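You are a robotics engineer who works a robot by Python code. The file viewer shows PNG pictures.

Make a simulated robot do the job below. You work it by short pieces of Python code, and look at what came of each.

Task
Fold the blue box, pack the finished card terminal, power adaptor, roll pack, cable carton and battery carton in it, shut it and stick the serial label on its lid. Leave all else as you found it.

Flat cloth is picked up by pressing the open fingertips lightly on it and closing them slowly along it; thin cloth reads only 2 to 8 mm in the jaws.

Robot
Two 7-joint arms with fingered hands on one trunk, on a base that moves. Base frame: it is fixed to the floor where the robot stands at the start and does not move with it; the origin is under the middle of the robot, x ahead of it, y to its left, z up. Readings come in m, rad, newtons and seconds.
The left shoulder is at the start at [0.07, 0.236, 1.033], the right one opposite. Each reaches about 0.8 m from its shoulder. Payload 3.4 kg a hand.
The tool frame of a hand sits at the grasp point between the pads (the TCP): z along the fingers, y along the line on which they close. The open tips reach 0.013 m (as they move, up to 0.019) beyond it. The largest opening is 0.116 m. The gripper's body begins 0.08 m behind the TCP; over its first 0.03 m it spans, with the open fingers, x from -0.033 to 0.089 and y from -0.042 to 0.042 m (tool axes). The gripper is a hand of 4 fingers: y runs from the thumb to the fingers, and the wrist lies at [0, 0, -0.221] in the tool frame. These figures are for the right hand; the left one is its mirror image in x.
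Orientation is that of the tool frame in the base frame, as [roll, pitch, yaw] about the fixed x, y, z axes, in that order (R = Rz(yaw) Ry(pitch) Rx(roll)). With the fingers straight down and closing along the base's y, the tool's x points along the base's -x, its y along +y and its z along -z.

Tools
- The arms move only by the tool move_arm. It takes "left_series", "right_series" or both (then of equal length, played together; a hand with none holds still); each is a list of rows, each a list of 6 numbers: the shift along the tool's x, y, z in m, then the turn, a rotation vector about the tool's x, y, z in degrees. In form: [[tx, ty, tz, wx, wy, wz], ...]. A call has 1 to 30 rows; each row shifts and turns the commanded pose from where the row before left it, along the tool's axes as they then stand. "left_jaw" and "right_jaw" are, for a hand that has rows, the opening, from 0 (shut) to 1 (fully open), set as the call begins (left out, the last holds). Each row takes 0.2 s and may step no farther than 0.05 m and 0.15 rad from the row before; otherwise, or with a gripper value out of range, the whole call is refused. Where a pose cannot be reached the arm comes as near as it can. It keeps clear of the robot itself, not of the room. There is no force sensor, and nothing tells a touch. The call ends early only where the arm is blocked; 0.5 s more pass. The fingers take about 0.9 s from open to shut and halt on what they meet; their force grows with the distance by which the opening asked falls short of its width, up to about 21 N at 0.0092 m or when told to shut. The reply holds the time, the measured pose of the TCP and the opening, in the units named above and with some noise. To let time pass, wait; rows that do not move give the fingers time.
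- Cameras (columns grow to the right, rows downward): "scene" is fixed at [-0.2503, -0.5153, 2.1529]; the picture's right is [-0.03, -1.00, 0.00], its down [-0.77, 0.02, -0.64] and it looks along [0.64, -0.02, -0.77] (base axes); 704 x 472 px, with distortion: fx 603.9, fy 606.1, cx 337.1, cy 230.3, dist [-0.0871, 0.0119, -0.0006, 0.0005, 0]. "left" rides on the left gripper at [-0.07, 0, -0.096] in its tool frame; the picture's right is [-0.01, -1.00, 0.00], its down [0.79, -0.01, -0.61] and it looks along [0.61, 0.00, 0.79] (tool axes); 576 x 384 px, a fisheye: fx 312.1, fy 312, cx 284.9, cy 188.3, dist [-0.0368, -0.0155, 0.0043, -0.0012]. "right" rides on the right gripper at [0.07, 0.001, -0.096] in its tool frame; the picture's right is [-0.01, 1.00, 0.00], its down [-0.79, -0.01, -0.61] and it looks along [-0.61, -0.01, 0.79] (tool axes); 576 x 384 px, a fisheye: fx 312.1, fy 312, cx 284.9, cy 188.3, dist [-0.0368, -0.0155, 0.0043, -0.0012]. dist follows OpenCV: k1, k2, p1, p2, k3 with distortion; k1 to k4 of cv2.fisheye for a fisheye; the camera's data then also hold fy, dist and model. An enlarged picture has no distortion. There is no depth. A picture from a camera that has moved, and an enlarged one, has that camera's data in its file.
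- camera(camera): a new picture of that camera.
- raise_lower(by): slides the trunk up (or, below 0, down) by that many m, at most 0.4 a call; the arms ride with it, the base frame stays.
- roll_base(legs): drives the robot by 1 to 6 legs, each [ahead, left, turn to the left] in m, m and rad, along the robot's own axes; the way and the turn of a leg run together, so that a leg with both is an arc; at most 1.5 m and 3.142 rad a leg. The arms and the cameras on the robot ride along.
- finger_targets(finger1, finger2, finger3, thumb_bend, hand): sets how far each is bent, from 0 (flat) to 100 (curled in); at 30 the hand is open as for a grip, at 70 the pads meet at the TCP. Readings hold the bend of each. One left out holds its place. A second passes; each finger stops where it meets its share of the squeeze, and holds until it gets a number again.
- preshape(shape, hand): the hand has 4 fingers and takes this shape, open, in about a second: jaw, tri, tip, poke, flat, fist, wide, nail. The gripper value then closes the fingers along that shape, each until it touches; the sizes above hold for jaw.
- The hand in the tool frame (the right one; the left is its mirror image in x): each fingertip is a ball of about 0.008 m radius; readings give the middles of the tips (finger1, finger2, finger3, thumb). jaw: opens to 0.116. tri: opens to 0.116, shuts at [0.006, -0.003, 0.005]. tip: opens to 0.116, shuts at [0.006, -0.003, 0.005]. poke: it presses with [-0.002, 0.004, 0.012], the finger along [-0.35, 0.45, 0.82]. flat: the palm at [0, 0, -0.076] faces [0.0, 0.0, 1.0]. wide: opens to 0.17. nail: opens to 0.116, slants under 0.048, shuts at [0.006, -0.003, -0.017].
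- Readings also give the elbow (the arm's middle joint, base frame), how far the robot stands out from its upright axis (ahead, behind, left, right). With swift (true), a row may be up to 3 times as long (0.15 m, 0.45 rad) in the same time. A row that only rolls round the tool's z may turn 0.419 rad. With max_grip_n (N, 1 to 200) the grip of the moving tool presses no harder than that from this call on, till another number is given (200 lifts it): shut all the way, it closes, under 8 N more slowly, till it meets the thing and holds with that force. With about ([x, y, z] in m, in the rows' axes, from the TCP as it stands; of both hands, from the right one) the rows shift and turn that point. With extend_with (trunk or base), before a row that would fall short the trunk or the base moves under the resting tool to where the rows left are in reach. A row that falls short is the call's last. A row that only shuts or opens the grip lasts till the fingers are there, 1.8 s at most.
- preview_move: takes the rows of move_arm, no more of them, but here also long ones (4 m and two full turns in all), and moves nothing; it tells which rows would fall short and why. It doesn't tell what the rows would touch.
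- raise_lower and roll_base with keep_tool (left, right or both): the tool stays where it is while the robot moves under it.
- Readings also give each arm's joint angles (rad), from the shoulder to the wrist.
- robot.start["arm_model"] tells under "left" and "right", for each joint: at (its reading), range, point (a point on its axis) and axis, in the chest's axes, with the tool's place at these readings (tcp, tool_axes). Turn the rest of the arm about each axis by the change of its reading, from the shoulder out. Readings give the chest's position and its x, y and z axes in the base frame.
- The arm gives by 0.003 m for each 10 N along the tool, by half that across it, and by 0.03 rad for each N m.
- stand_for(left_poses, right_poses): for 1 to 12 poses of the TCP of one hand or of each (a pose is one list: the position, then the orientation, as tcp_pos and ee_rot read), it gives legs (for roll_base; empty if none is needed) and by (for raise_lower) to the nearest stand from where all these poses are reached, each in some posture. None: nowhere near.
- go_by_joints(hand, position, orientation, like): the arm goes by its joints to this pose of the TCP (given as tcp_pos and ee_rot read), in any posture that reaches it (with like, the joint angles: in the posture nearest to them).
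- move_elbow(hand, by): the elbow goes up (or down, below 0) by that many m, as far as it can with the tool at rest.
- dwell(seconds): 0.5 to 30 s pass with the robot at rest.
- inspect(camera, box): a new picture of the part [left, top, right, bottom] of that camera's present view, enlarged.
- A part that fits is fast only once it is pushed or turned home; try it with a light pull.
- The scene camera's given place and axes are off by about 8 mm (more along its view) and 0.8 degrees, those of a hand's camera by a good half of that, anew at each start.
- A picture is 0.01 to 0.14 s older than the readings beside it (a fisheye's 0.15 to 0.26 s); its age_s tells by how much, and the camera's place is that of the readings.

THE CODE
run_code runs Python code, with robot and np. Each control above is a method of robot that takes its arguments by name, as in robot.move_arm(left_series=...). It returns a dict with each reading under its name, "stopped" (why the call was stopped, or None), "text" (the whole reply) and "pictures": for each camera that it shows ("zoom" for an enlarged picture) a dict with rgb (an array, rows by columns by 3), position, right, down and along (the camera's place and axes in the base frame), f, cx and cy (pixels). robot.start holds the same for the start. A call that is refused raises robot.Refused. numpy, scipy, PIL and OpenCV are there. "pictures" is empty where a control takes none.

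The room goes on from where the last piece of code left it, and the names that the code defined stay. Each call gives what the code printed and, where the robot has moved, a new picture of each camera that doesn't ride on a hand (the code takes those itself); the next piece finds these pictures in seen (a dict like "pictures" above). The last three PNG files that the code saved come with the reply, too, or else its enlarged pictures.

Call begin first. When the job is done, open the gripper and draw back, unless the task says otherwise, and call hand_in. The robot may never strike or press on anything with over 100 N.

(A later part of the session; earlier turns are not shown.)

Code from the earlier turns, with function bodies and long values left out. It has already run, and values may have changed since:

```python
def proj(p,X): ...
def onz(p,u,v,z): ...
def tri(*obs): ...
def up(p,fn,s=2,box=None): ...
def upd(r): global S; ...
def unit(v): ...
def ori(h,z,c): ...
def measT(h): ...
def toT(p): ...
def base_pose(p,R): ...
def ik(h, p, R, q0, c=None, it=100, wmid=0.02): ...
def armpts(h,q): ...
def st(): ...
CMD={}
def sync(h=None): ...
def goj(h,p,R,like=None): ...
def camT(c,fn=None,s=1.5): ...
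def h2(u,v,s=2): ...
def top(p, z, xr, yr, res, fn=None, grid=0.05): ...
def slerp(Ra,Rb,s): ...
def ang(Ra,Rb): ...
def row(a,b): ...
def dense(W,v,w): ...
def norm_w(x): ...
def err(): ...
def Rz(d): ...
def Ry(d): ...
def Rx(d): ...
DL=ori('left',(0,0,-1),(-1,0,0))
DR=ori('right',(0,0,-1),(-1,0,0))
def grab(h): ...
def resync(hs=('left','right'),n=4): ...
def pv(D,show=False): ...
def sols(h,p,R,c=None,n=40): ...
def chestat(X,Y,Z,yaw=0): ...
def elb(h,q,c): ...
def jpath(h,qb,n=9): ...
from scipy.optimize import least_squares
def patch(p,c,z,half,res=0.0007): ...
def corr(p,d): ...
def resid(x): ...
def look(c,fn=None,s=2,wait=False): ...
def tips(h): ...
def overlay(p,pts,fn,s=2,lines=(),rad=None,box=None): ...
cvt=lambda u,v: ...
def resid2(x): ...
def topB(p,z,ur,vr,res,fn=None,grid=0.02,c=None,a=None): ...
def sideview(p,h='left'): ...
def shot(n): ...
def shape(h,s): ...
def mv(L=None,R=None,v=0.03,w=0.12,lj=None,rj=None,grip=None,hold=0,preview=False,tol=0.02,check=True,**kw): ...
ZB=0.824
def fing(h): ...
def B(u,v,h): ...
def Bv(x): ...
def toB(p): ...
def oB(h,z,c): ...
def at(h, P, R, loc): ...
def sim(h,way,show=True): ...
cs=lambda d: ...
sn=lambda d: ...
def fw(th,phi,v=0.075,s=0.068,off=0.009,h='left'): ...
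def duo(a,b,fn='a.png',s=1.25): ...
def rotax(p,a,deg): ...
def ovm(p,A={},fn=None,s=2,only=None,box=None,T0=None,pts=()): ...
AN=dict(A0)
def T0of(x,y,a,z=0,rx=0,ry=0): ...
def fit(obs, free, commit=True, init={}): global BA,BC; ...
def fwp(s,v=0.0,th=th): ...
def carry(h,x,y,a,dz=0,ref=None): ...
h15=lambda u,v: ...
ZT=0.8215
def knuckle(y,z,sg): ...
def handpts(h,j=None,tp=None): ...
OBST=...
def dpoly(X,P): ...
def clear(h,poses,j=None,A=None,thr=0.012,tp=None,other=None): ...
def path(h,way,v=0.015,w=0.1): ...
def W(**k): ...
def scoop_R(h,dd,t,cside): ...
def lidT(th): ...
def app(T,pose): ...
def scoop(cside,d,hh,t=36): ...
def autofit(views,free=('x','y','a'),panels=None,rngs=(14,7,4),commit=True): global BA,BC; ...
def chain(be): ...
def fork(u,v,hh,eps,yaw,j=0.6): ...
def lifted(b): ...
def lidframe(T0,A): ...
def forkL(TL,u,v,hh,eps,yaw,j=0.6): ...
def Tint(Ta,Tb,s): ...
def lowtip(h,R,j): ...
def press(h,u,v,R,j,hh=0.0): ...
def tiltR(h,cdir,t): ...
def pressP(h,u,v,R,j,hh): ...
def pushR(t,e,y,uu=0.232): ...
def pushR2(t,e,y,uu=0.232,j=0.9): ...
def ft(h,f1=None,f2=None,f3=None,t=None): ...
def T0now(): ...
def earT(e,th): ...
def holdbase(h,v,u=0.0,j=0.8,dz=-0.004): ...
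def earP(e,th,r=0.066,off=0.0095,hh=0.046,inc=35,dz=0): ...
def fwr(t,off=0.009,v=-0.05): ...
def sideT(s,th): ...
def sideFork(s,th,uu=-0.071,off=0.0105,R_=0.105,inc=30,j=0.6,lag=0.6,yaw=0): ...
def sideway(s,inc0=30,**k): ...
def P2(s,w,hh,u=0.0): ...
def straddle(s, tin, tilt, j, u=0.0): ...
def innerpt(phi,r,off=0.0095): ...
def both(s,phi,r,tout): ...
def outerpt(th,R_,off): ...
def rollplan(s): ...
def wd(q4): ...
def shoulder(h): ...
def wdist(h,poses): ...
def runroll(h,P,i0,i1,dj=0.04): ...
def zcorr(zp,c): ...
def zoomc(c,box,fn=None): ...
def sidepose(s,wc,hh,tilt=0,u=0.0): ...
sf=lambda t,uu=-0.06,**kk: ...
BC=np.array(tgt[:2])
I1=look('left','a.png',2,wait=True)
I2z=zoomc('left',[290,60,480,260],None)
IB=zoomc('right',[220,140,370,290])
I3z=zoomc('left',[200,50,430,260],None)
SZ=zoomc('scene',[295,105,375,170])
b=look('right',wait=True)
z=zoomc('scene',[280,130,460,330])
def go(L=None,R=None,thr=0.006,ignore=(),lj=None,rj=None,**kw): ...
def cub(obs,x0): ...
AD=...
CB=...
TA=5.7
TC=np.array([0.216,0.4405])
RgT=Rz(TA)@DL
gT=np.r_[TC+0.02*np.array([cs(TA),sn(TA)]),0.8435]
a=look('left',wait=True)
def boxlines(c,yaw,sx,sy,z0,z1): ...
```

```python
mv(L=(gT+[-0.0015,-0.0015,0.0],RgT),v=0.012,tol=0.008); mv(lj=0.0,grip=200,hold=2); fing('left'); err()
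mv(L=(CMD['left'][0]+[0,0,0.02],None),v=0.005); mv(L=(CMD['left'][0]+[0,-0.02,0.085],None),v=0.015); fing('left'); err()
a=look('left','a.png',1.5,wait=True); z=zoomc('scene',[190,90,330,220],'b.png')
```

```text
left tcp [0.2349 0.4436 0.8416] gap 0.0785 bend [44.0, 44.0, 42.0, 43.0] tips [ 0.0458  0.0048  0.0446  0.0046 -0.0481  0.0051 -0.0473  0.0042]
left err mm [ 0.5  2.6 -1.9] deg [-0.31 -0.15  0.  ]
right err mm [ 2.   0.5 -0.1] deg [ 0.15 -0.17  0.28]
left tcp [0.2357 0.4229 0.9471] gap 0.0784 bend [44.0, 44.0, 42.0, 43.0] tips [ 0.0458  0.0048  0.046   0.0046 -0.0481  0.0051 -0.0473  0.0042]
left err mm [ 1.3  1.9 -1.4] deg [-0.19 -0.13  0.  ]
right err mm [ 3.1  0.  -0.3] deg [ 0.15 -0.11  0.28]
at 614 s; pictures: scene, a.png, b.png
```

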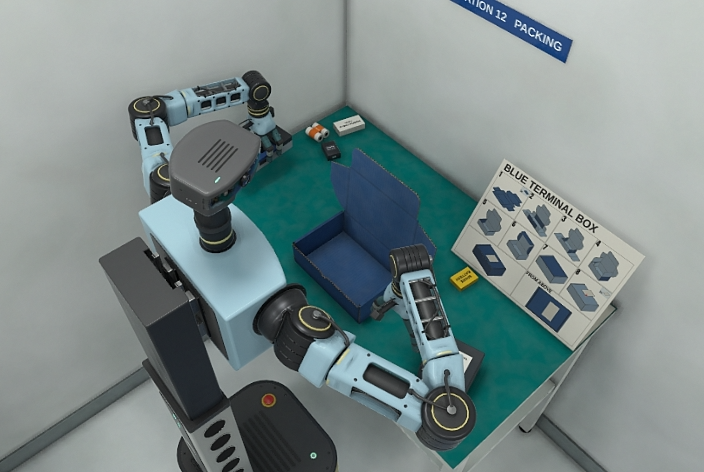

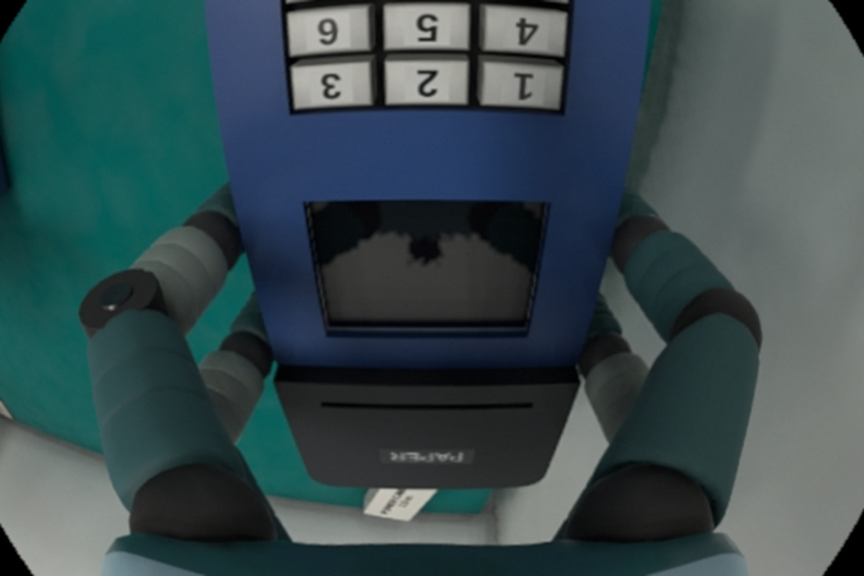

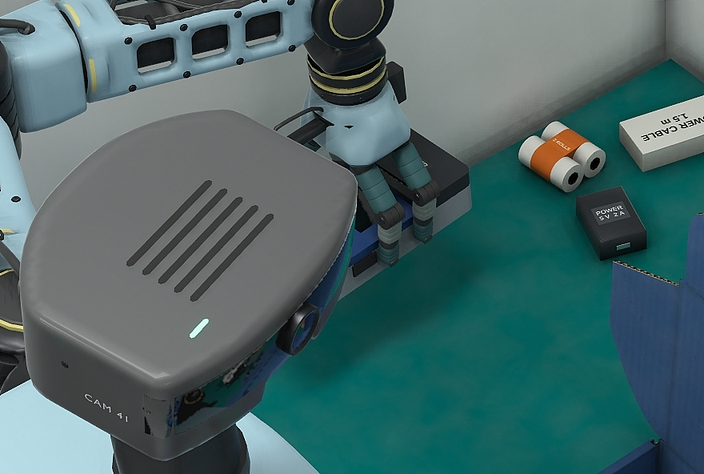

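```python
OBST.pop('term')
LHo=oB('left',(0,0,-1),(0,1,0))
pT=B(0.007,-0.02,0.0)
way=[((0.18,0.30,0.955),RgT),((0.18,0.27,0.955),LHo),(pT+[0,0,0.131],LHo)]
go(L=way,v=0.02,w=0.1,ignore=()); err()
clear('left',[(pT+[0,0,0.0205],LHo)],j=0.8,thr=0.015)
a=look('left',wait=True); _=ovm(a,AN,'a.png',1.5); z=zoomc('scene',[270,170,430,330]); _=ovm(z,AN,'b.png',1.25,only=['F','tL','tR','Bk'])
```

```text
left err mm [ 3.7  1.1 -2.5] deg [-0.06 -0.09  0.29]
right err mm [ 2.3 -1.8 -0.1] deg [ 0.26 -0.17  0.28]
left near: {'table': (0.01, 'tip0', 0), 'base': (0.0073, 'tip0', 0), 'Bk': (0.0107, 'knu3', 0)}
at 624 s; pictures: scene, a.png, b.png
```

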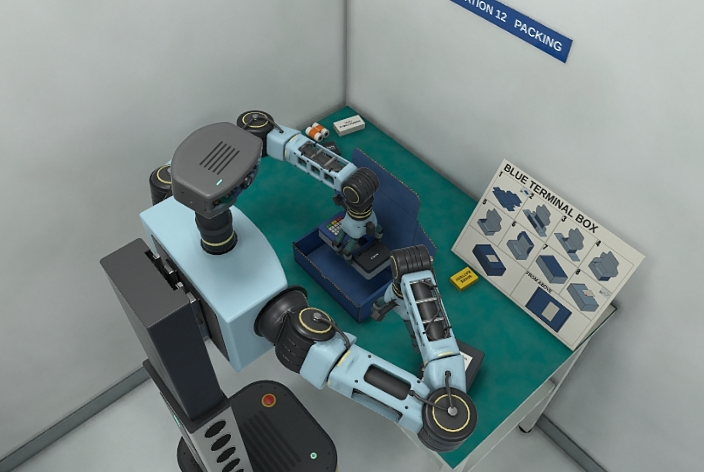

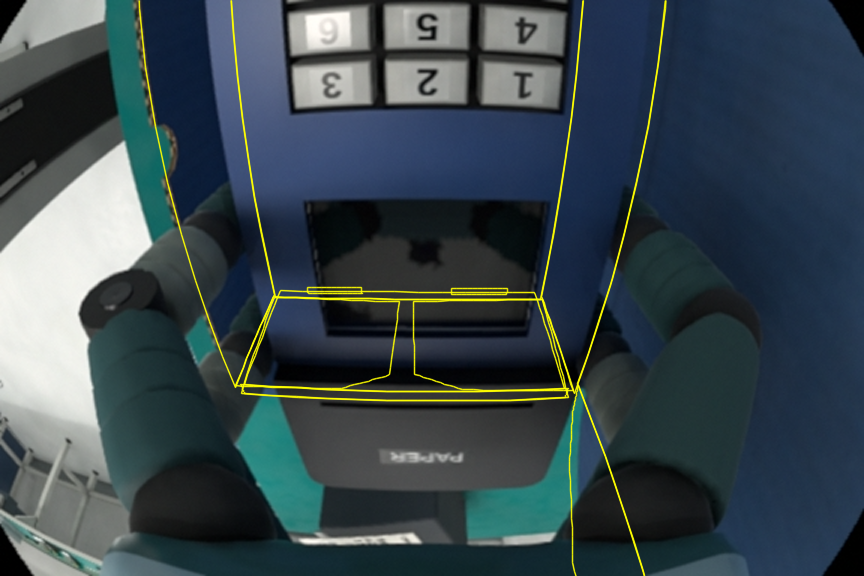

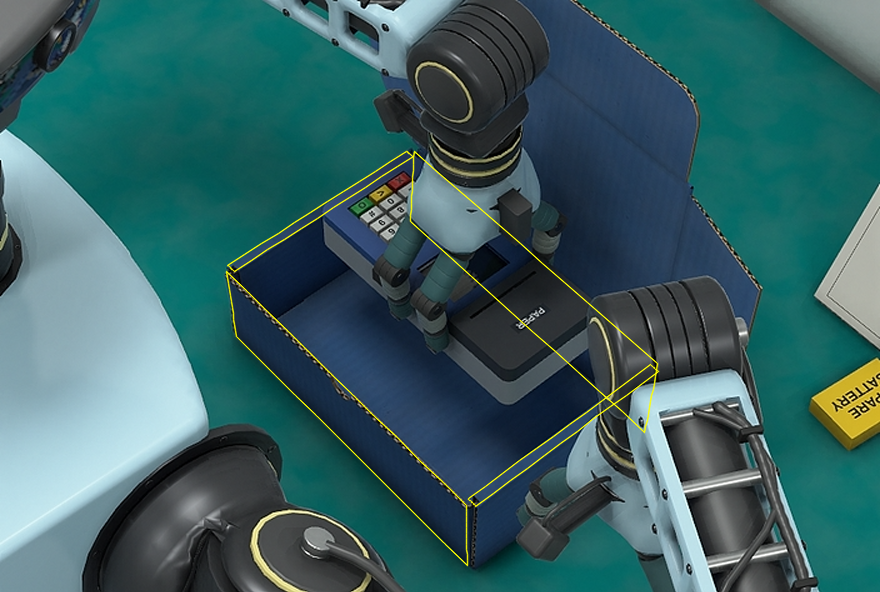

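```python
CMD['left']=(CMD['left'][0]+[0.0022,0.0015,-0.0012],CMD['left'][1]); CMD['right']=(CMD['right'][0]+[0.002,-0.0005,0],CMD['right'][1])
mv(L=(pT+[0,0,0.035],LHo),v=0.012,tol=0.008); mv(L=(pT+[0,0,0.0205],LHo),v=0.003,tol=0.008); err()
mv(lj=0.8,hold=2); fing('left'); err()
mv(L=(pT+[0,0,0.13],LHo),v=0.015)
mv(L=(B(-0.01,0.0,0.17),LHo),lj=0.9); a=look('left',wait=True); _=overlay(a,[],'a.png',1.5,boxlines(B(0.007,0,0),90,0.19,0.08,ZB,ZB+0.034))
```

```text
left err mm [0.7 0.1 1.7] deg [-0.06 -0.09  0.29]
right err mm [ 0.2 -1.4 -0.2] deg [ 0.26 -0.11  0.28]
left tcp [ 0.1962 -0.0414  0.8443] gap 0.0926 bend [38.0, 38.0, 38.0, 39.0] tips [ 0.0544  0.0052  0.0551  0.0047 -0.0553  0.0048 -0.055   0.0042]
left err mm [ 0.8  1.2 -0.2] deg [ 0.06 -0.21  0.29]
right err mm [ 0.1 -1.4 -0.1] deg [ 0.26 -0.17  0.28]
at 632 s; pictures: scene, a.png
```

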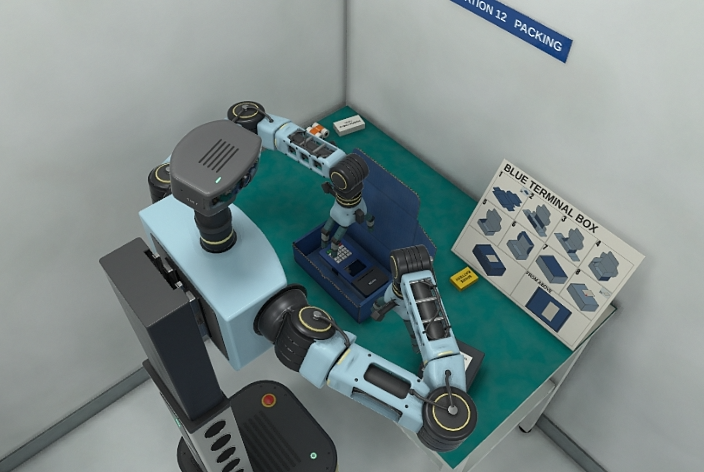

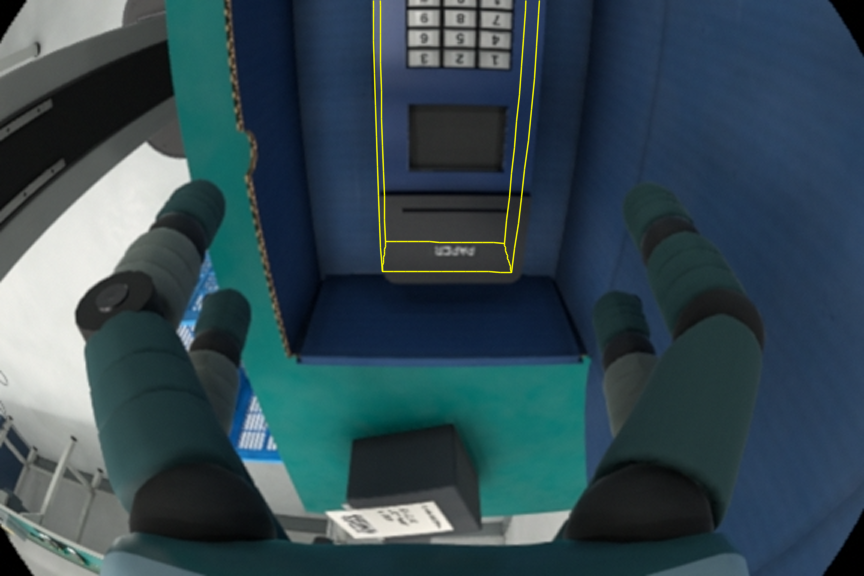

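```python
def pushback(ut): return (B(ut-0.066,-0.015,0.022),LHo)
p0=pushback(-0.046)
clear('left',[p0,pushback(-0.008)],j=1.0,thr=0.015)
go(L=[(p0[0]+[0,0,0.12],LHo)],lj=1.0); mv(L=p0,v=0.012,tol=0.008)
mv(L=pushback(-0.008),v=0.003,tol=0.008); err()
mv(L=[pushback(-0.02),(pushback(-0.02)[0]+[0,0,0.12],LHo)],v=0.015); go(L=(B(-0.06,0.0,0.19),DL))
a=look('left',wait=True); autofit([a],panels=['sL','sR','F','wL','wR']); _=overlay(a,[],'a.png',2,boxlines(B(0.041,0,0),90,0.19,0.08,ZB,ZB+0.034))
```

```text
left near: {'table': (0.0115, 'tip0', 1), 'base': (0.0088, 'tip2', 0), 'F': (0.0078, 'prox2', 0)}
left err mm [ 0.1 -0.1  1.1] deg [ 0.06 -0.03  0.23]
right err mm [ 0.1 -1.4 -0.1] deg [ 0.26 -0.17  0.28]
autofit {'x': 0.1868, 'y': -0.022, 'a': 0.2515} n 24 med 0.29
at 645 s; pictures: scene, a.png
```

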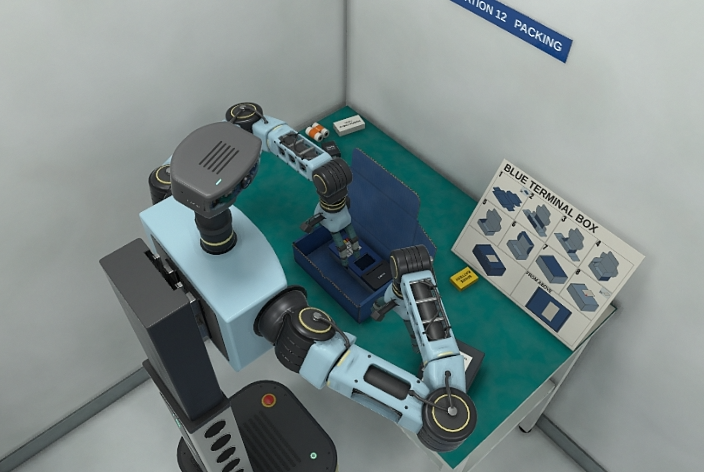

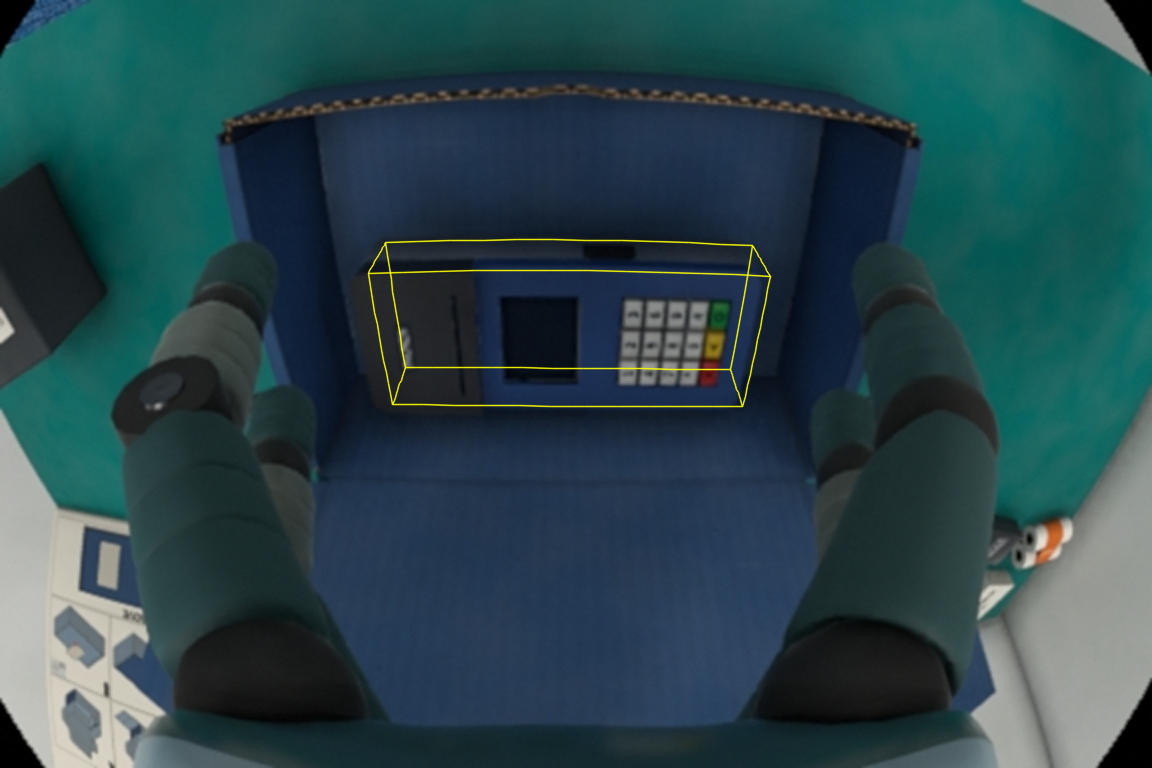

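```python
OBST['termIn']=((B(0.0,-0.1,0)[0],BC[1]-0.1,0.82),(B(0.082,0,0)[0],BC[1]+0.094,0.868))
sc=look('scene')
for zz in(1.27,1.30,1.33): print(zz,onz(sc,286,277,zz),onz(sc,262,235,zz))
go(R=((0.12,-0.39,1.0),DR),L=[((0.1,0.2,1.0),DL),((0.2,0.36,0.98),DL)],rj=0.3)
r=upd(robot.roll_base(legs=[[0.13,0,0]])); r=upd(robot.raise_lower(by=-0.03,keep_tool='both')); sync(); st()
RA=Rz(AD[2])@ori('left',(0,0,-1),(0,1,0)); gA=np.array([AD[0],AD[1],0.8375])
mv(L=[(gA+[-0.02,0,0.09],RA),(gA,RA)],preview=True)
```

```text
1.27 [-0.1202 -0.1911  1.27  ] [-0.0958 -0.0834  1.27  ]
1.3 [-0.1317 -0.2093  1.3   ] [-0.108  -0.1052  1.3   ]
1.33 [-0.1431 -0.2275  1.33  ] [-0.1203 -0.1271  1.33  ]
left p [0.328  0.3572 0.9798] z [ 0.001  0.001 -1.   ] c [-1.    -0.003 -0.001] gap 0.1155 jaw q [ 1.33  1.46 -1.27  1.86  1.56 -1.63 -1.16] elb [0.04 0.45 1.18]
right p [ 0.2495 -0.3935  0.9988] z [ 0.003  0.005 -1.   ] c [-1.    -0.005 -0.003] gap 0.0352 jaw q [ 1.1   1.57 -0.99  2.27  1.65 -1.65 -0.88] elb [-0.   -0.56  1.19]
chest [-0.095  -0.0533  1.1889] t 652.2
left hand would fall short: row 15, 16, 18, 19, 20 (row 15: joint 7 at its end (1 is at the shoulder); short by 0.007 m and 0.122 rad; another posture of the arm reaches the last pose; with extend_with the robot looks for a place from which the rows are in reach)
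left fingertips at the last pose, as now bent (base frame): [[1.184, -0.473, 0.832], [1.148, -0.486, 0.832], [1.19, -0.61, 0.833], [1.227, -0.598, 0.832]]
at 652 s; pictures: scene
```

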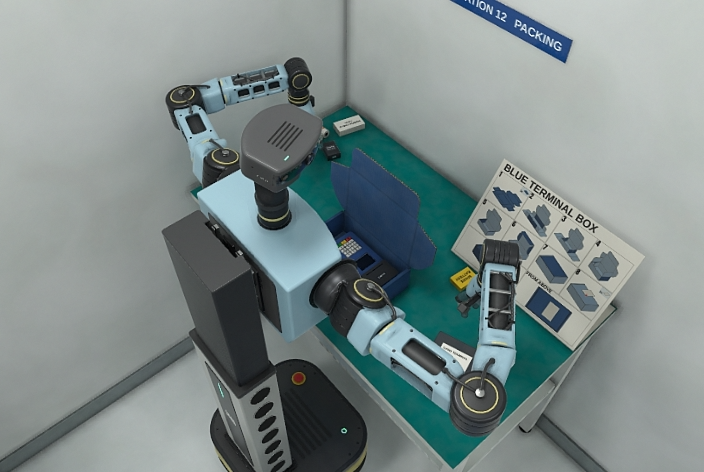

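```python
RA=Rz(AD[2])@ori('left',(0,0,-1),(0,-1,0))
go(L=[(gA+[-0.03,0,0.11],RA),(gA+[0,0,0.06],RA)],lj=0.6); err(); st()
a=look('left',wait=True); _=overlay(a,[],'a.png',1.5,boxlines(AD,AD[2],AD[3],AD[4],ZT,ZT+0.021))
clear('left',[(gA,RA)],j=0.6,thr=0.02)
```

```text
left err mm [-4.4 -1.2 -1.8] deg [-0.25  0.31 -0.14]
right err mm [-0.4  0.  -0.5] deg [-0.12  0.11 -0.06]
left p [0.4559 0.3785 0.8957] z [-0.005 -0.004 -1.   ] c [-0.339 -0.941  0.006] gap 0.0717 jaw q [ 1.24  0.96 -1.26  1.09  1.39 -1.52 -0.22] elb [0.15 0.39 1.14]
right p [ 0.2492 -0.3935  0.9983] z [ 0.001  0.003 -1.   ] c [-1.    -0.004 -0.001] gap 0.0352 jaw q [ 1.1   1.58 -0.99  2.27  1.65 -1.65 -0.88] elb [-0.   -0.56  1.19]
chest [-0.0944 -0.0534  1.189 ] t 655.4
left near: {'table': (0.003, 'tip0', 0), 'adap': (-0.0058, 'tip0', 0), 'cable': (0.0183, 'link1', 0)}
at 656 s; pictures: scene, a.png
```

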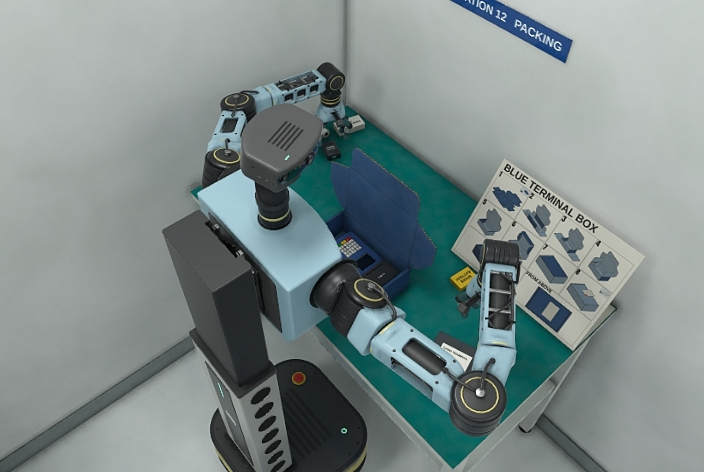

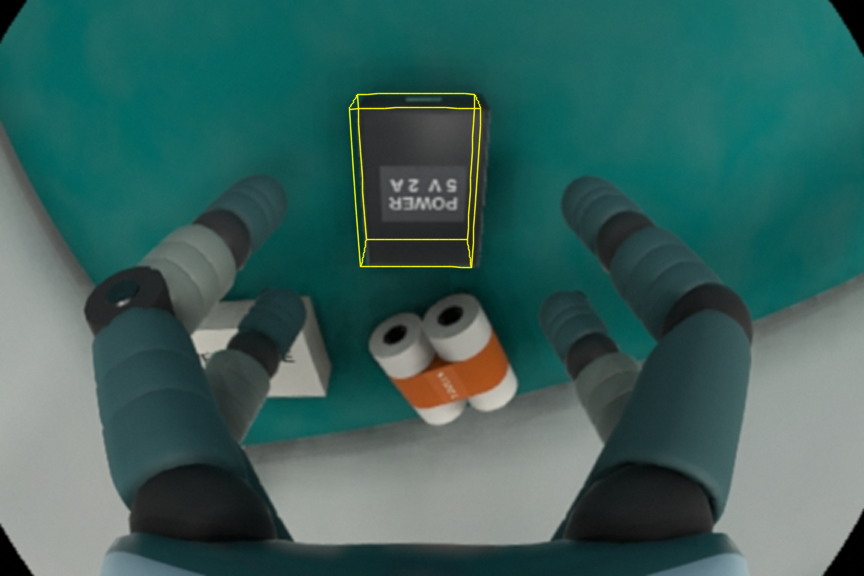

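```python
IR1=a
mv(L=(gA+[0,0,0.0015],RA),v=0.01,tol=0.01); mv(lj=0.0,grip=12,hold=3); fing('left'); zgA=measT('left')[0][2]
mv(L=(gA+[0,0,0.02],RA),v=0.005); OBST.pop('adap')
go(L=[(gA+[-0.02,-0.01,0.12],RA),((0.33,0.33,0.96),DL)],v=0.02); fing('left')
r=upd(robot.roll_base(legs=[[-0.13,0,0]])); sync()
pA=B(-0.040,0.053,0)
go(L=[(B(-0.06,0.2,0.135),DL),(pA+[0,0,0.125],oB('left',(0,0,-1),(-1,0,0)))],v=0.025); err(); st()
a=look('left',wait=True); _=ovm(a,AN,'a.png',1.5)
```

```text
left tcp [0.4596 0.3785 0.8402] gap 0.0391 bend [56.0, 56.0, 57.0, 57.0] tips [ 0.0288  0.0049  0.0285  0.0055 -0.0267  0.0042 -0.0278  0.0043]
left tcp [0.3296 0.3304 0.9583] gap 0.0391 bend [57.0, 56.0, 57.0, 57.0] tips [ 0.0288  0.0049  0.0285  0.0055 -0.0267  0.0042 -0.0278  0.0043]
left err mm [ 1.  -1.3  1.1] deg [ 0.21 -0.06  0.01]
right err mm [ 0.9 -2.5  0.2] deg [0.11 0.11 0.  ]
left p [0.1476 0.0295 0.9501] z [ 0.001  0.004 -1.   ] c [-1.    -0.004 -0.001] gap 0.0391 jaw q [ 1.26  0.64 -1.33  2.09  1.38 -1.74 -0.15] elb [0.07 0.32 1.13]
right p [ 0.1152 -0.3932  0.9979] z [ 0.003  0.004 -1.   ] c [-1.    -0.001 -0.003] gap 0.0352 jaw q [ 1.1   1.58 -0.99  2.27  1.64 -1.65 -0.88] elb [-0.14 -0.56  1.19]
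chest [-0.2267 -0.0513  1.1901] t 670.8
at 671 s; pictures: scene, a.png
```

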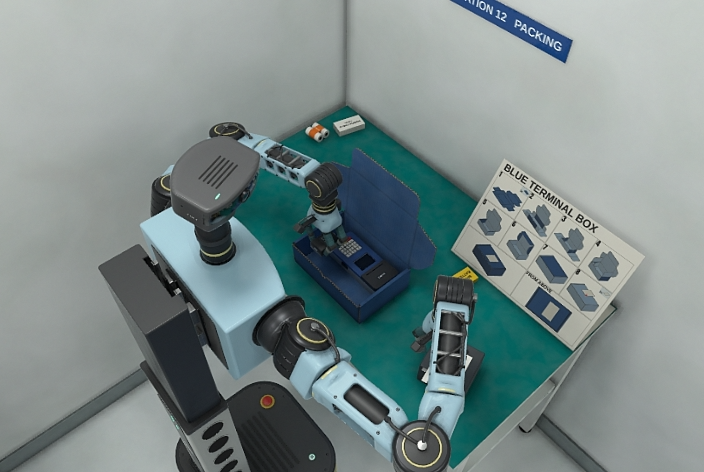

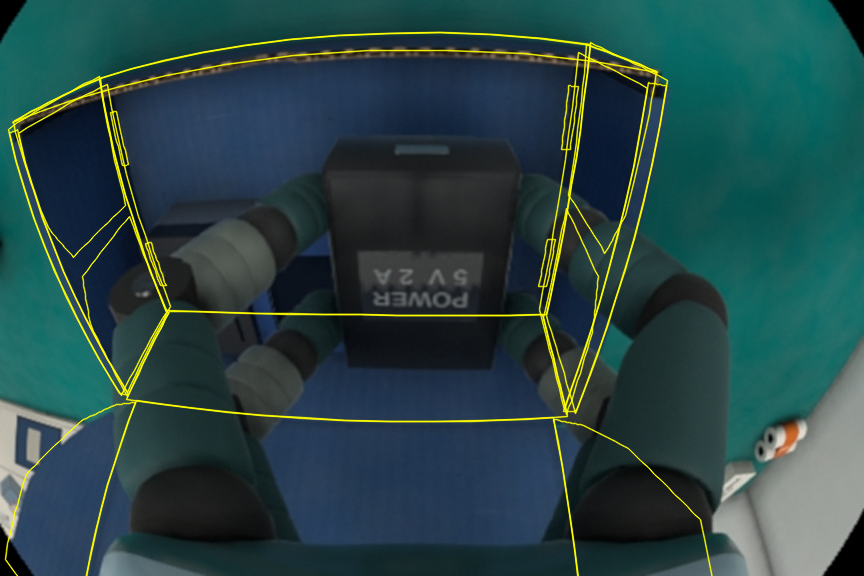

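```python
pt=measT('left')[0]; zt=pt[2]-(zgA-ZT)+0.021
e1=toB(onz(a,*h15(424,170),zt)); e2=toB(onz(a,*h15(420,368),zt)); print(e1,e2,toB(pt))
du=(e1[0]+e2[0])/2-toB(pt)[0]; DB=oB('left',(0,0,-1),(-1,0,0))
pA=B(-0.040-du,0.053,zgA-ZT)
mv(L=[(pA+[0,0,0.1],DB),(pA+[0,0,0.012],DB)],v=0.012,tol=0.008); mv(L=(pA+[0,0,-0.0005],DB),v=0.003,tol=0.008); err()
mv(lj=0.44,hold=2); fing('left'); mv(L=(pA+[0,0,0.05],DB),v=0.01,tol=0.008)
def pushv(vt,s=1,j=1.0,u=-0.040): return (B(u,vt-s*(0.008+0.058*j),0.0175),DB)
mv(L=(pushv(0.012)[0]+[0,0,0.035],DB),v=0.015); mv(lj=1.0,hold=1); clear('left',[pushv(0.012),pushv(0.064)],j=1.0,thr=0.015)
mv(L=pushv(0.012),v=0.008,tol=0.008); mv(L=pushv(0.064),v=0.004,tol=0.008); err()
mv(L=[pushv(0.05),(pushv(0.05)[0]+[0,0,0.14],DB)],v=0.015)
a=look('left','a.png',1.5,wait=True)
```

```text
[-0.0696  0.0526  0.1285] [-0.0065  0.0516  0.1285] [-0.0389  0.0518  0.1262]
left err mm [1.6 1.  1.4] deg [ 0.21 -0.17  0.01]
right err mm [ 0.8 -2.5  0.3] deg [0.11 0.11 0.  ]
left tcp [0.1474 0.0319 0.8432] gap 0.0499 bend [53.0, 53.0, 53.0, 53.0] tips [ 0.0331  0.0055  0.0334  0.0047 -0.033   0.0044 -0.0319  0.0044]
left near: {'table': (0.007, 'tip0', 1), 'termIn': (0.0126, 'link1', 1), 'base': (0.0043, 'tip0', 1), 'eFR': (0.0008, 'tip0', 0), 'sR': (0.004, 'tip0', 0), 'tR': (0.0107, 'knu0', 0), 'iR': (-0.0023, 'tip0', 0)}
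left err mm [ 0.7 -0.1 -0.3] deg [ 0.21 -0.06  0.01]
right err mm [ 0.9 -2.6  0.2] deg [0.11 0.11 0.  ]
at 690 s; pictures: scene, a.png
```

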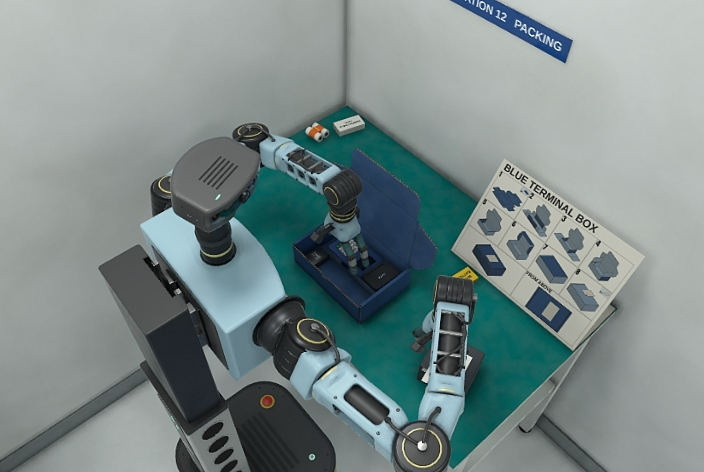

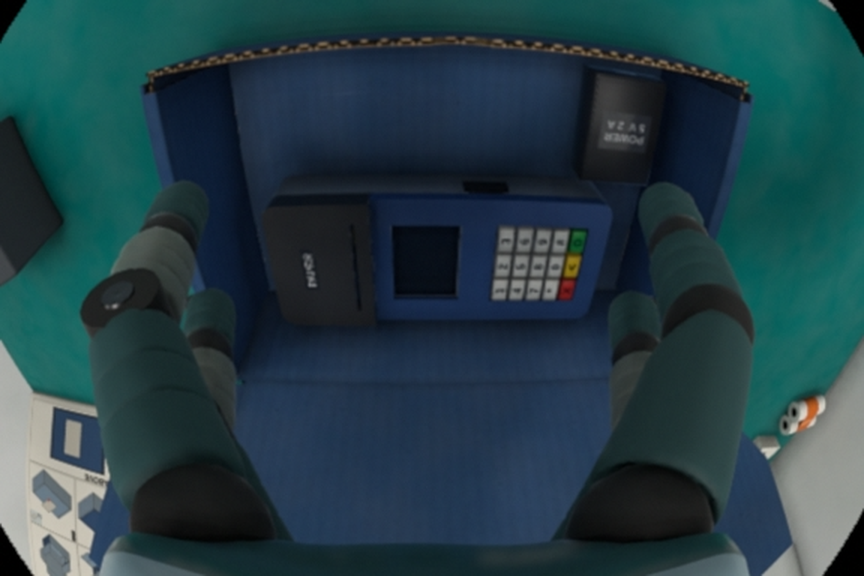

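```python
print([toB(onz(a,*h15(*uv),ZB+0.021)).round(4) for uv in((593,72),(665,78),(645,184),(581,178))])
print(tri((IR1,*h15(396,337)),(I3z,352,283)),tri((IR1,*h15(451,317)),(I3z,356,221)))
OBST['adapIn']=((B(-0.073,0,0)[0],BC[1]+0.071,0.82),(B(-0.007,0,0)[0],BC[1]+0.117,0.846))
go(L=[((0.13,0.2,0.98),DL),((0.2,0.36,0.98),DL)],lj=0.7)
r=upd(robot.roll_base(legs=[[0.155,0,0]])); sync(); st()
RC=np.array([0.478,0.478]); RR=Rz(5)@ori('left',(0,sn(16),-cs(16)),(0,-1,0))
gR=at('left',np.r_[RC,ZT+0.0145],RR,(0,0,0.005))
print(wdist('left',[gR])); clear('left',[gR],j=0.7,thr=0.03); mv(L=[(gR[0]+[-0.02,-0.03,0.1],RR),gR],preview=True)
```

```text
[array([-0.0702,  0.0697,  0.021 ]), array([-0.0735,  0.1131,  0.021 ]), array([-0.0075,  0.1133,  0.021 ]), array([-0.0082,  0.0715,  0.021 ])]
(array([0.4947, 0.4469, 0.8388]), [0.0005, 0.0005]) (array([0.4668, 0.4449, 0.836 ]), [0.0008, 0.0008])
left p [0.3597 0.3575 0.9786] z [ 0.003  0.002 -1.   ] c [-1.    -0.002 -0.003] gap 0.081 jaw q [ 1.22  1.44 -1.16  1.83  1.54 -1.64 -1.17] elb [0.07 0.45 1.18]
right p [ 0.2695 -0.3945  0.9978] z [ 0.003  0.002 -1.   ] c [-1.     0.    -0.003] gap 0.0352 jaw q [ 1.1   1.58 -0.99  2.27  1.64 -1.65 -0.88] elb [ 0.02 -0.57  1.19]
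chest [-0.0729 -0.0545  1.1906] t 695.8
(np.float64(0.555), np.float64(0.555))
left near: {'table': (0.0013, 'tip0', 0), 'roll': (0.0068, 'tip1', 0), 'cable': (-0.0057, 'link0', 0)}
in reach
at 696 s; pictures: scene
```

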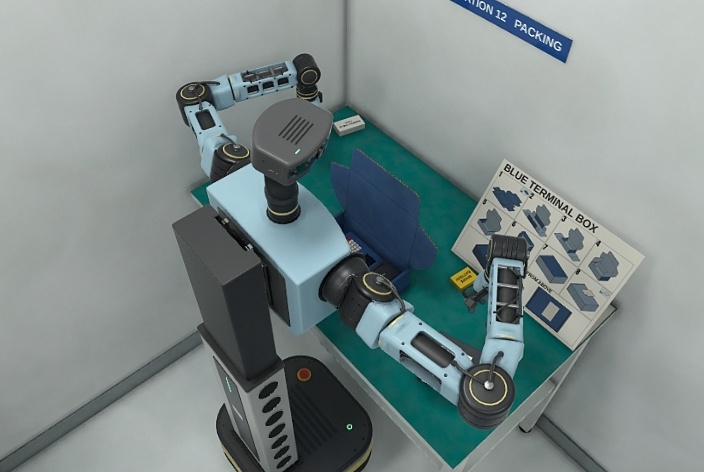

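```python
RC=np.array([0.4785,0.4745]); RR=Rz(4.5)@ori('left',(0,sn(10),-cs(10)),(0,-1,0))
gR=at('left',np.r_[RC,ZT+0.015],RR,(0,0,0.005))
go(L=[(gR[0]+[-0.03,-0.04,0.11],RR),(gR[0]+[0,-0.008,0.045],RR)],lj=0.62); err(); st()
a=look('left',wait=True); _=overlay(a,[],'a.png',1.5,boxlines(RC,4.5,0.057,0.057,ZT,ZT+0.029)+boxlines(CB,CB[2],CB[3],CB[4],ZT,ZT+0.021)); IC1=a
```

```text
left err mm [-2.5 -1.3  0.7] deg [-0.04  0.14  0.09]
right err mm [ 0.8  0.1 -0.7] deg [0. 0. 0.]
left p [0.4761 0.4643 0.8871] z [-0.016  0.172 -0.985] c [ 0.078 -0.982 -0.173] gap 0.0711 jaw q [ 1.22  0.95 -1.22  0.92  1.2  -1.5   0.05] elb [0.18 0.38 1.14]
right p [ 0.2703 -0.3944  0.9971] z [ 0.003  0.002 -1.   ] c [-1.     0.    -0.003] gap 0.0352 jaw q [ 1.1   1.58 -0.99  2.27  1.65 -1.66 -0.88] elb [ 0.02 -0.57  1.19]
chest [-0.071  -0.0538  1.1873] t 699.8
at 700 s; pictures: scene, a.png
```

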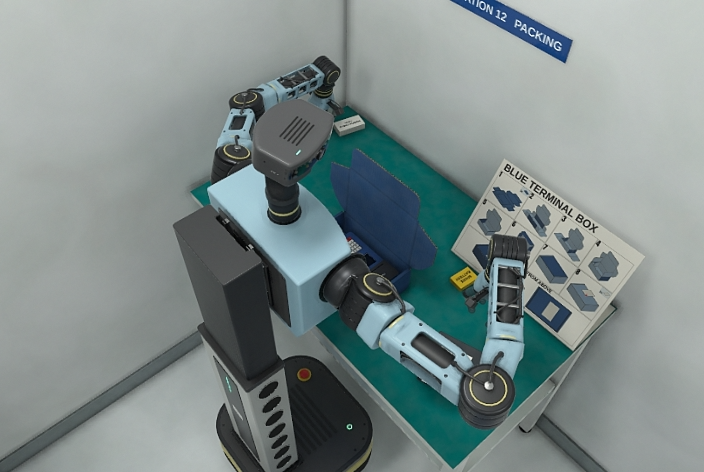

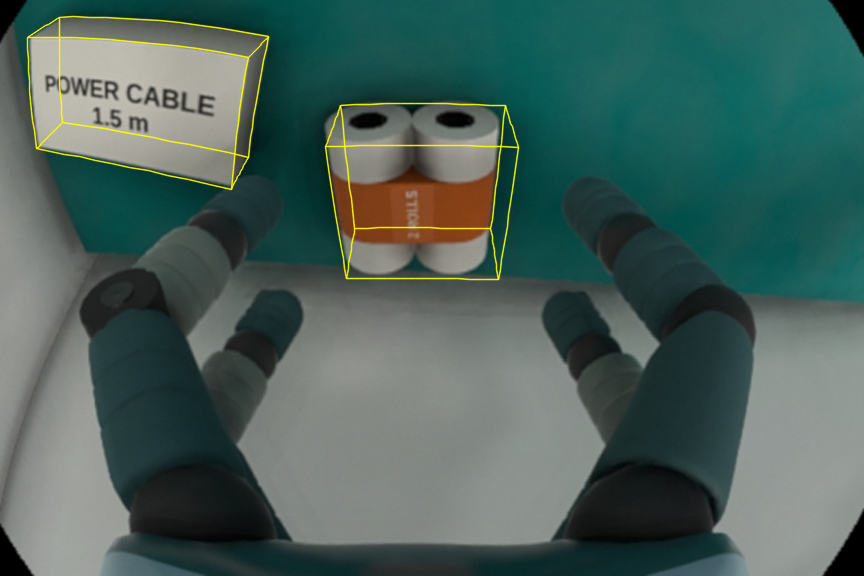

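```python
g=gR[0]+[0.0048,0.001,0]
mv(L=[(g+[0,-0.006,0.035],RR),(g,RR)],v=0.008,tol=0.01); mv(lj=0.0,grip=14,hold=3); fing('left'); zgR=measT('left')[0][2]
mv(L=(g+[0,0,0.03],RR),v=0.005); OBST.pop('roll'); fing('left')
RRb=ori('left',(sn(10),0,-cs(10)),(-1,0,0))
go(L=[(g+[-0.03,-0.04,0.11],RR),((0.35,0.34,0.96),RRb)],v=0.02); fing('left')
r=upd(robot.roll_base(legs=[[-0.155,0,0]])); sync()
RRb=oB('left',(sn(10),0,-cs(10)),(-1,0,0))
pR=B(-0.037,0.018,zgR-ZT)
go(L=[(B(-0.06,0.2,0.14),RRb),(pR+[0,0,0.11],RRb)],v=0.025); err(); clear('left',[(pR,RRb)],j=0.56,thr=0.015)
a=look('left',wait=True); _=ovm(a,AN,'a.png',1.5)
```

```text
left tcp [0.4815 0.4752 0.8396] gap 0.0498 bend [52.0, 53.0, 53.0, 52.0] tips [ 0.0337  0.0043  0.0329  0.0056 -0.0331  0.0053 -0.0326  0.0039]
left tcp [0.4835 0.4747 0.8686] gap 0.0497 bend [52.0, 53.0, 53.0, 52.0] tips [ 0.0337  0.0043  0.0329  0.0056 -0.0331  0.0053 -0.0326  0.0039]
left tcp [0.351  0.3398 0.9596] gap 0.0501 bend [52.0, 53.0, 53.0, 52.0] tips [ 0.0337  0.0043  0.0329  0.0056 -0.0331  0.0053 -0.0326  0.0039]
left err mm [ 0.5 -2.1 -2.9] deg [0.03 0.03 0.01]
right err mm [ 1.  -1.2 -0.6] deg [0.06 0.11 0.  ]
left near: {'table': (0.0044, 'tip0', 0), 'termIn': (0.0098, 'tip1', 0), 'adapIn': (0.0006, 'link3', 0), 'base': (0.0017, 'tip0', 0), 'F': (0.0105, 'prox0', 0)}
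at 717 s; pictures: scene, a.png
```

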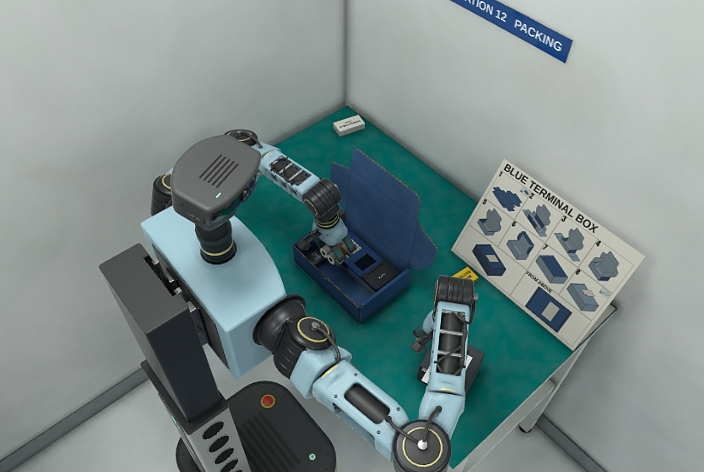

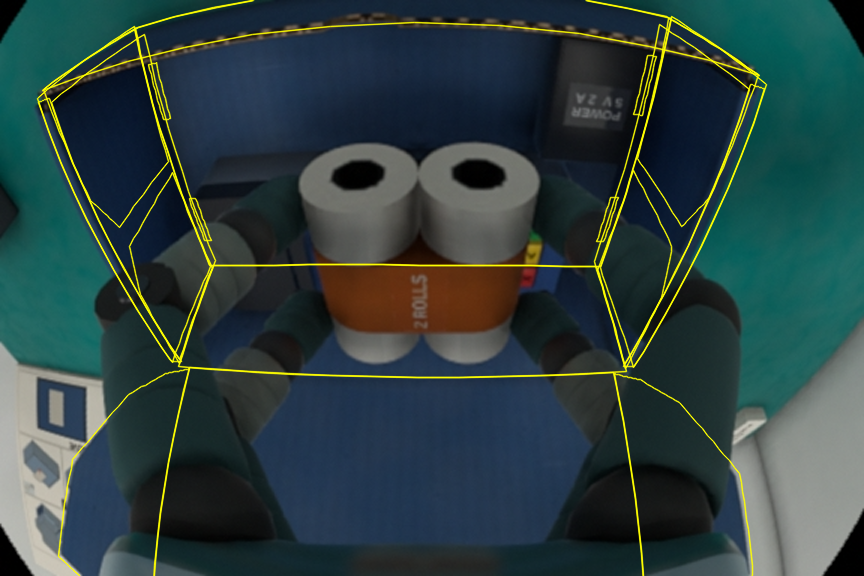

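```python
print(st())
print(err())
print(pR, RRb)
print(toB(CMD['left'][0]) if isinstance(CMD['left'],(tuple,list)) else CMD)
import inspect as _i
```

```text
left p [ 0.1503 -0.0063  0.9492] z [ 0.172  0.001 -0.985] c [-0.985 -0.004 -0.172] gap 0.0501 jaw q [ 1.23  0.53 -1.35  2.15  1.17 -1.77 -0.02] elb [0.08 0.29 1.11]
right p [ 0.1156 -0.3937  0.9985] z [ 0.001  0.003 -1.   ] c [-1.     0.    -0.001] gap 0.0352 jaw q [ 1.09  1.58 -1.    2.27  1.64 -1.64 -0.88] elb [-0.14 -0.56  1.2 ]
chest [-0.2258 -0.0537  1.1914] t 716.7
None
left err mm [ 0.5 -2.2 -2.9] deg [0.03 0.09 0.01]
right err mm [ 1.  -1.3 -0.6] deg [0.06 0.11 0.  ]
None
[ 0.1498 -0.0041  0.8421] [[ 0.9848  0.0044  0.1736]
 [ 0.0043 -1.      0.0008]
 [ 0.1736  0.     -0.9848]]
[-0.037   0.018   0.1281]
at 717 s; pictures: none, as the robot has not moved
```

```python
p=look('scene','s.png',2)
pl=look('left','l.png',2)
print(OBST.keys())
print({k:OBST[k] for k in OBST})
print(AN)
```

```text
dict_keys(['table', 'disp', 'batt', 'cable', 'board', 'wallL', 'wallB', 'termIn', 'adapIn'])
{'table': ((0.018, -0.57, 0.79), (0.66, 0.53, 0.8215)), 'disp': ((0.08, -0.48, 0.82), (0.25, -0.33, 0.9)), 'batt': ((0.376, -0.262, 0.82), (0.444, -0.212, 0.838)), 'cable': ((0.533, 0.397, 0.82), (0.64, 0.472, 0.845)), 'board': ((0.46, -0.57, 0.82), (0.66, -0.143, 1.13)), 'wallL': ((-2, 0.54, 0), (2, 1, 3)), 'wallB': ((0.67, -2, 0), (1, 2, 3)), 'termIn': ((np.float64(0.18727386621836703), np.float64(-0.12195232712753332), 0.82), (np.float64(0.2688340530608516), np.float64(0.07204767287246669), 0.868)), 'adapIn': ((np.float64(0.11383554681172933), np.float64(0.049047672872466676), 0.82), (np.float64(0.1798349107629685), np.float64(0.09504767287246668), 0.846))}
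{'F': np.float64(87.62110989310202), 'Bk': 88, 'lid': np.float64(-2.7558650721618405), 'tuck': 0, 'eFL': 90, 'eFR': 90, 'eBL': 90, 'eBR': 90, 'sL': 89, 'sR': 89, 'tL': 91, 'tR': 91, 'iL': 90, 'iR': 90, 'wL': 0, 'wR': 2}
at 717 s; pictures: s.png, l.png
```

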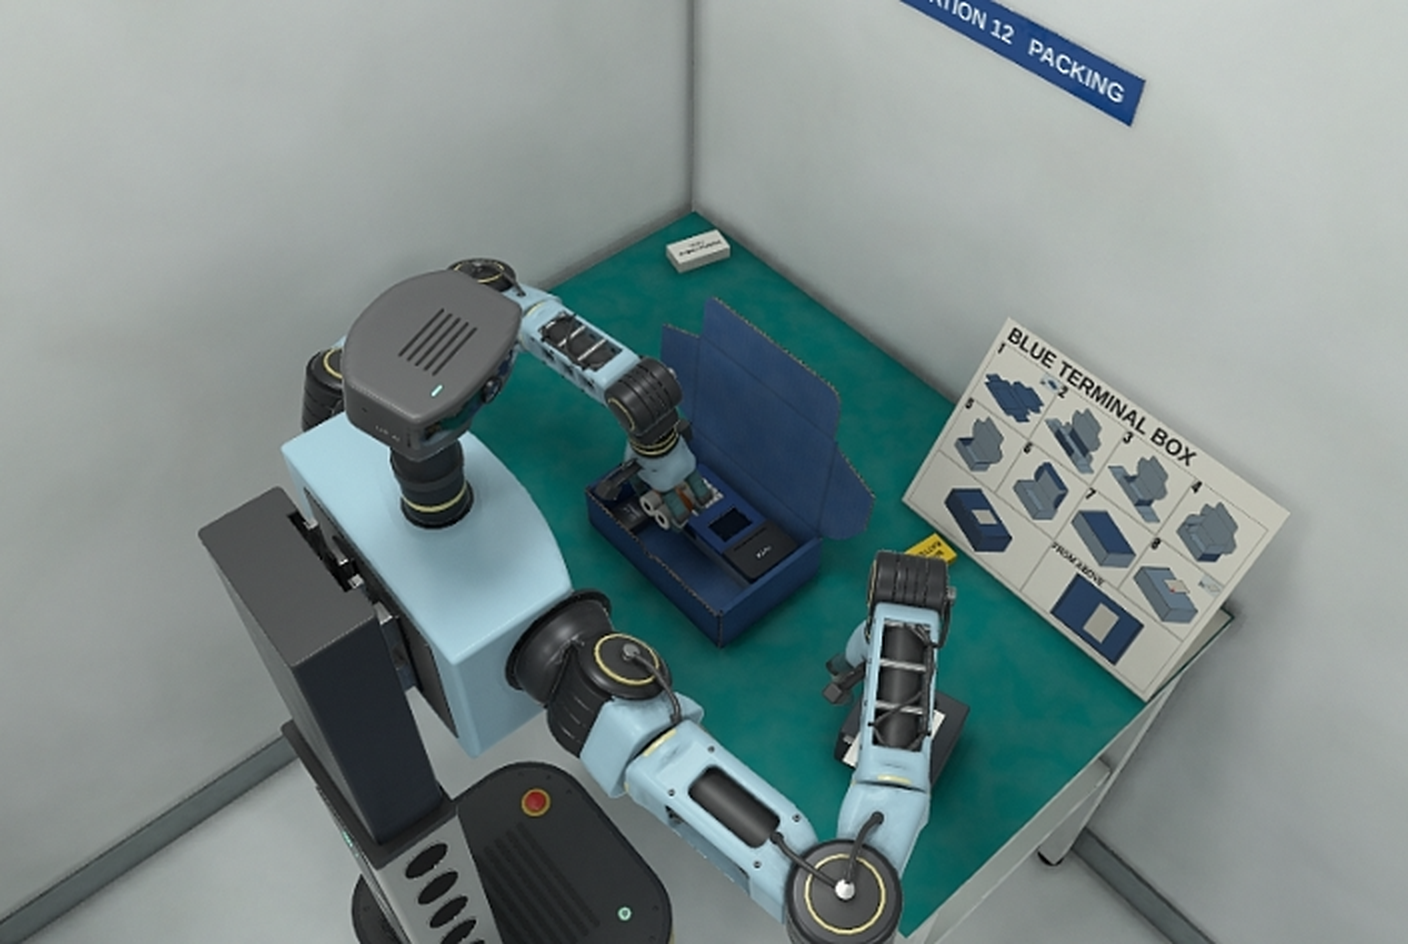

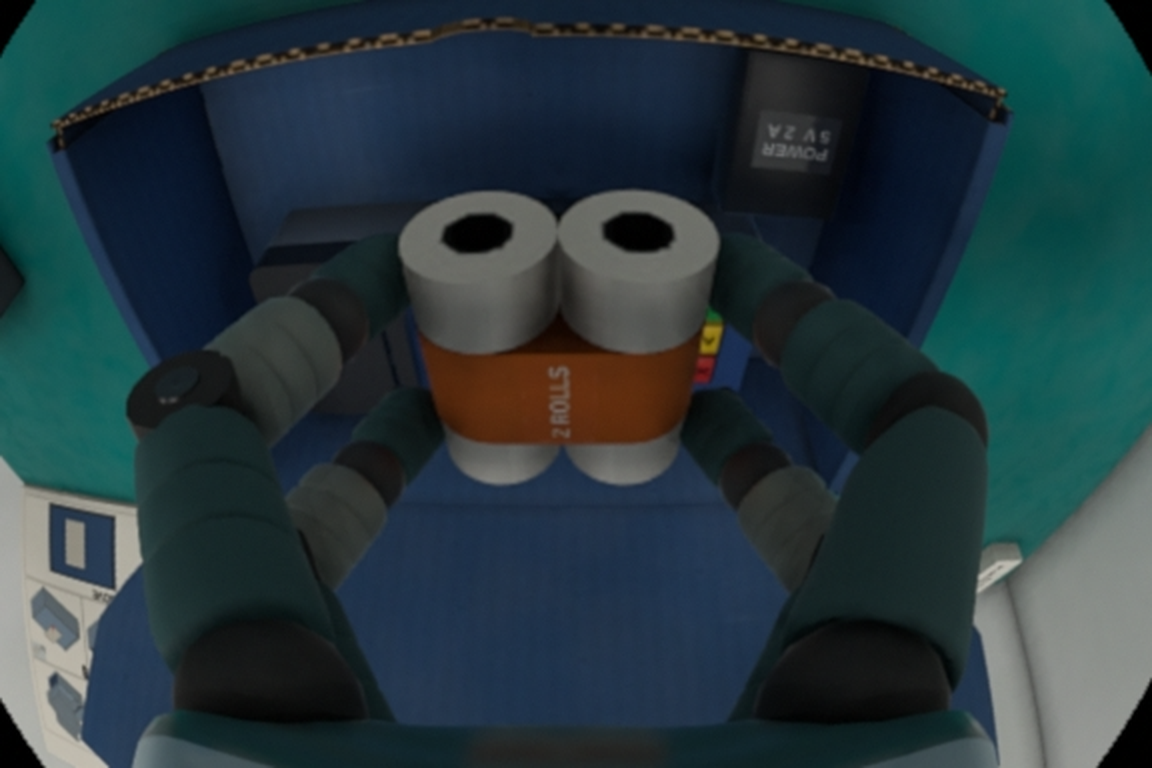

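```python
go(L=[(pR+np.array([0,0,0.037]),RRb)],v=0.02,tol=0.01,ignore=('termIn','adapIn'))
err()
pl=look('left','l.png',2,wait=True)
zoomc('scene',[270,200,430,330],'z.png')
```

```text
left err mm [ 1.1 -1.8 -3.1] deg [0.15 0.09 0.03]
right err mm [ 1.  -1.3 -0.6] deg [0.06 0.11 0.  ]
at 719 s; pictures: scene, l.png, z.png
```

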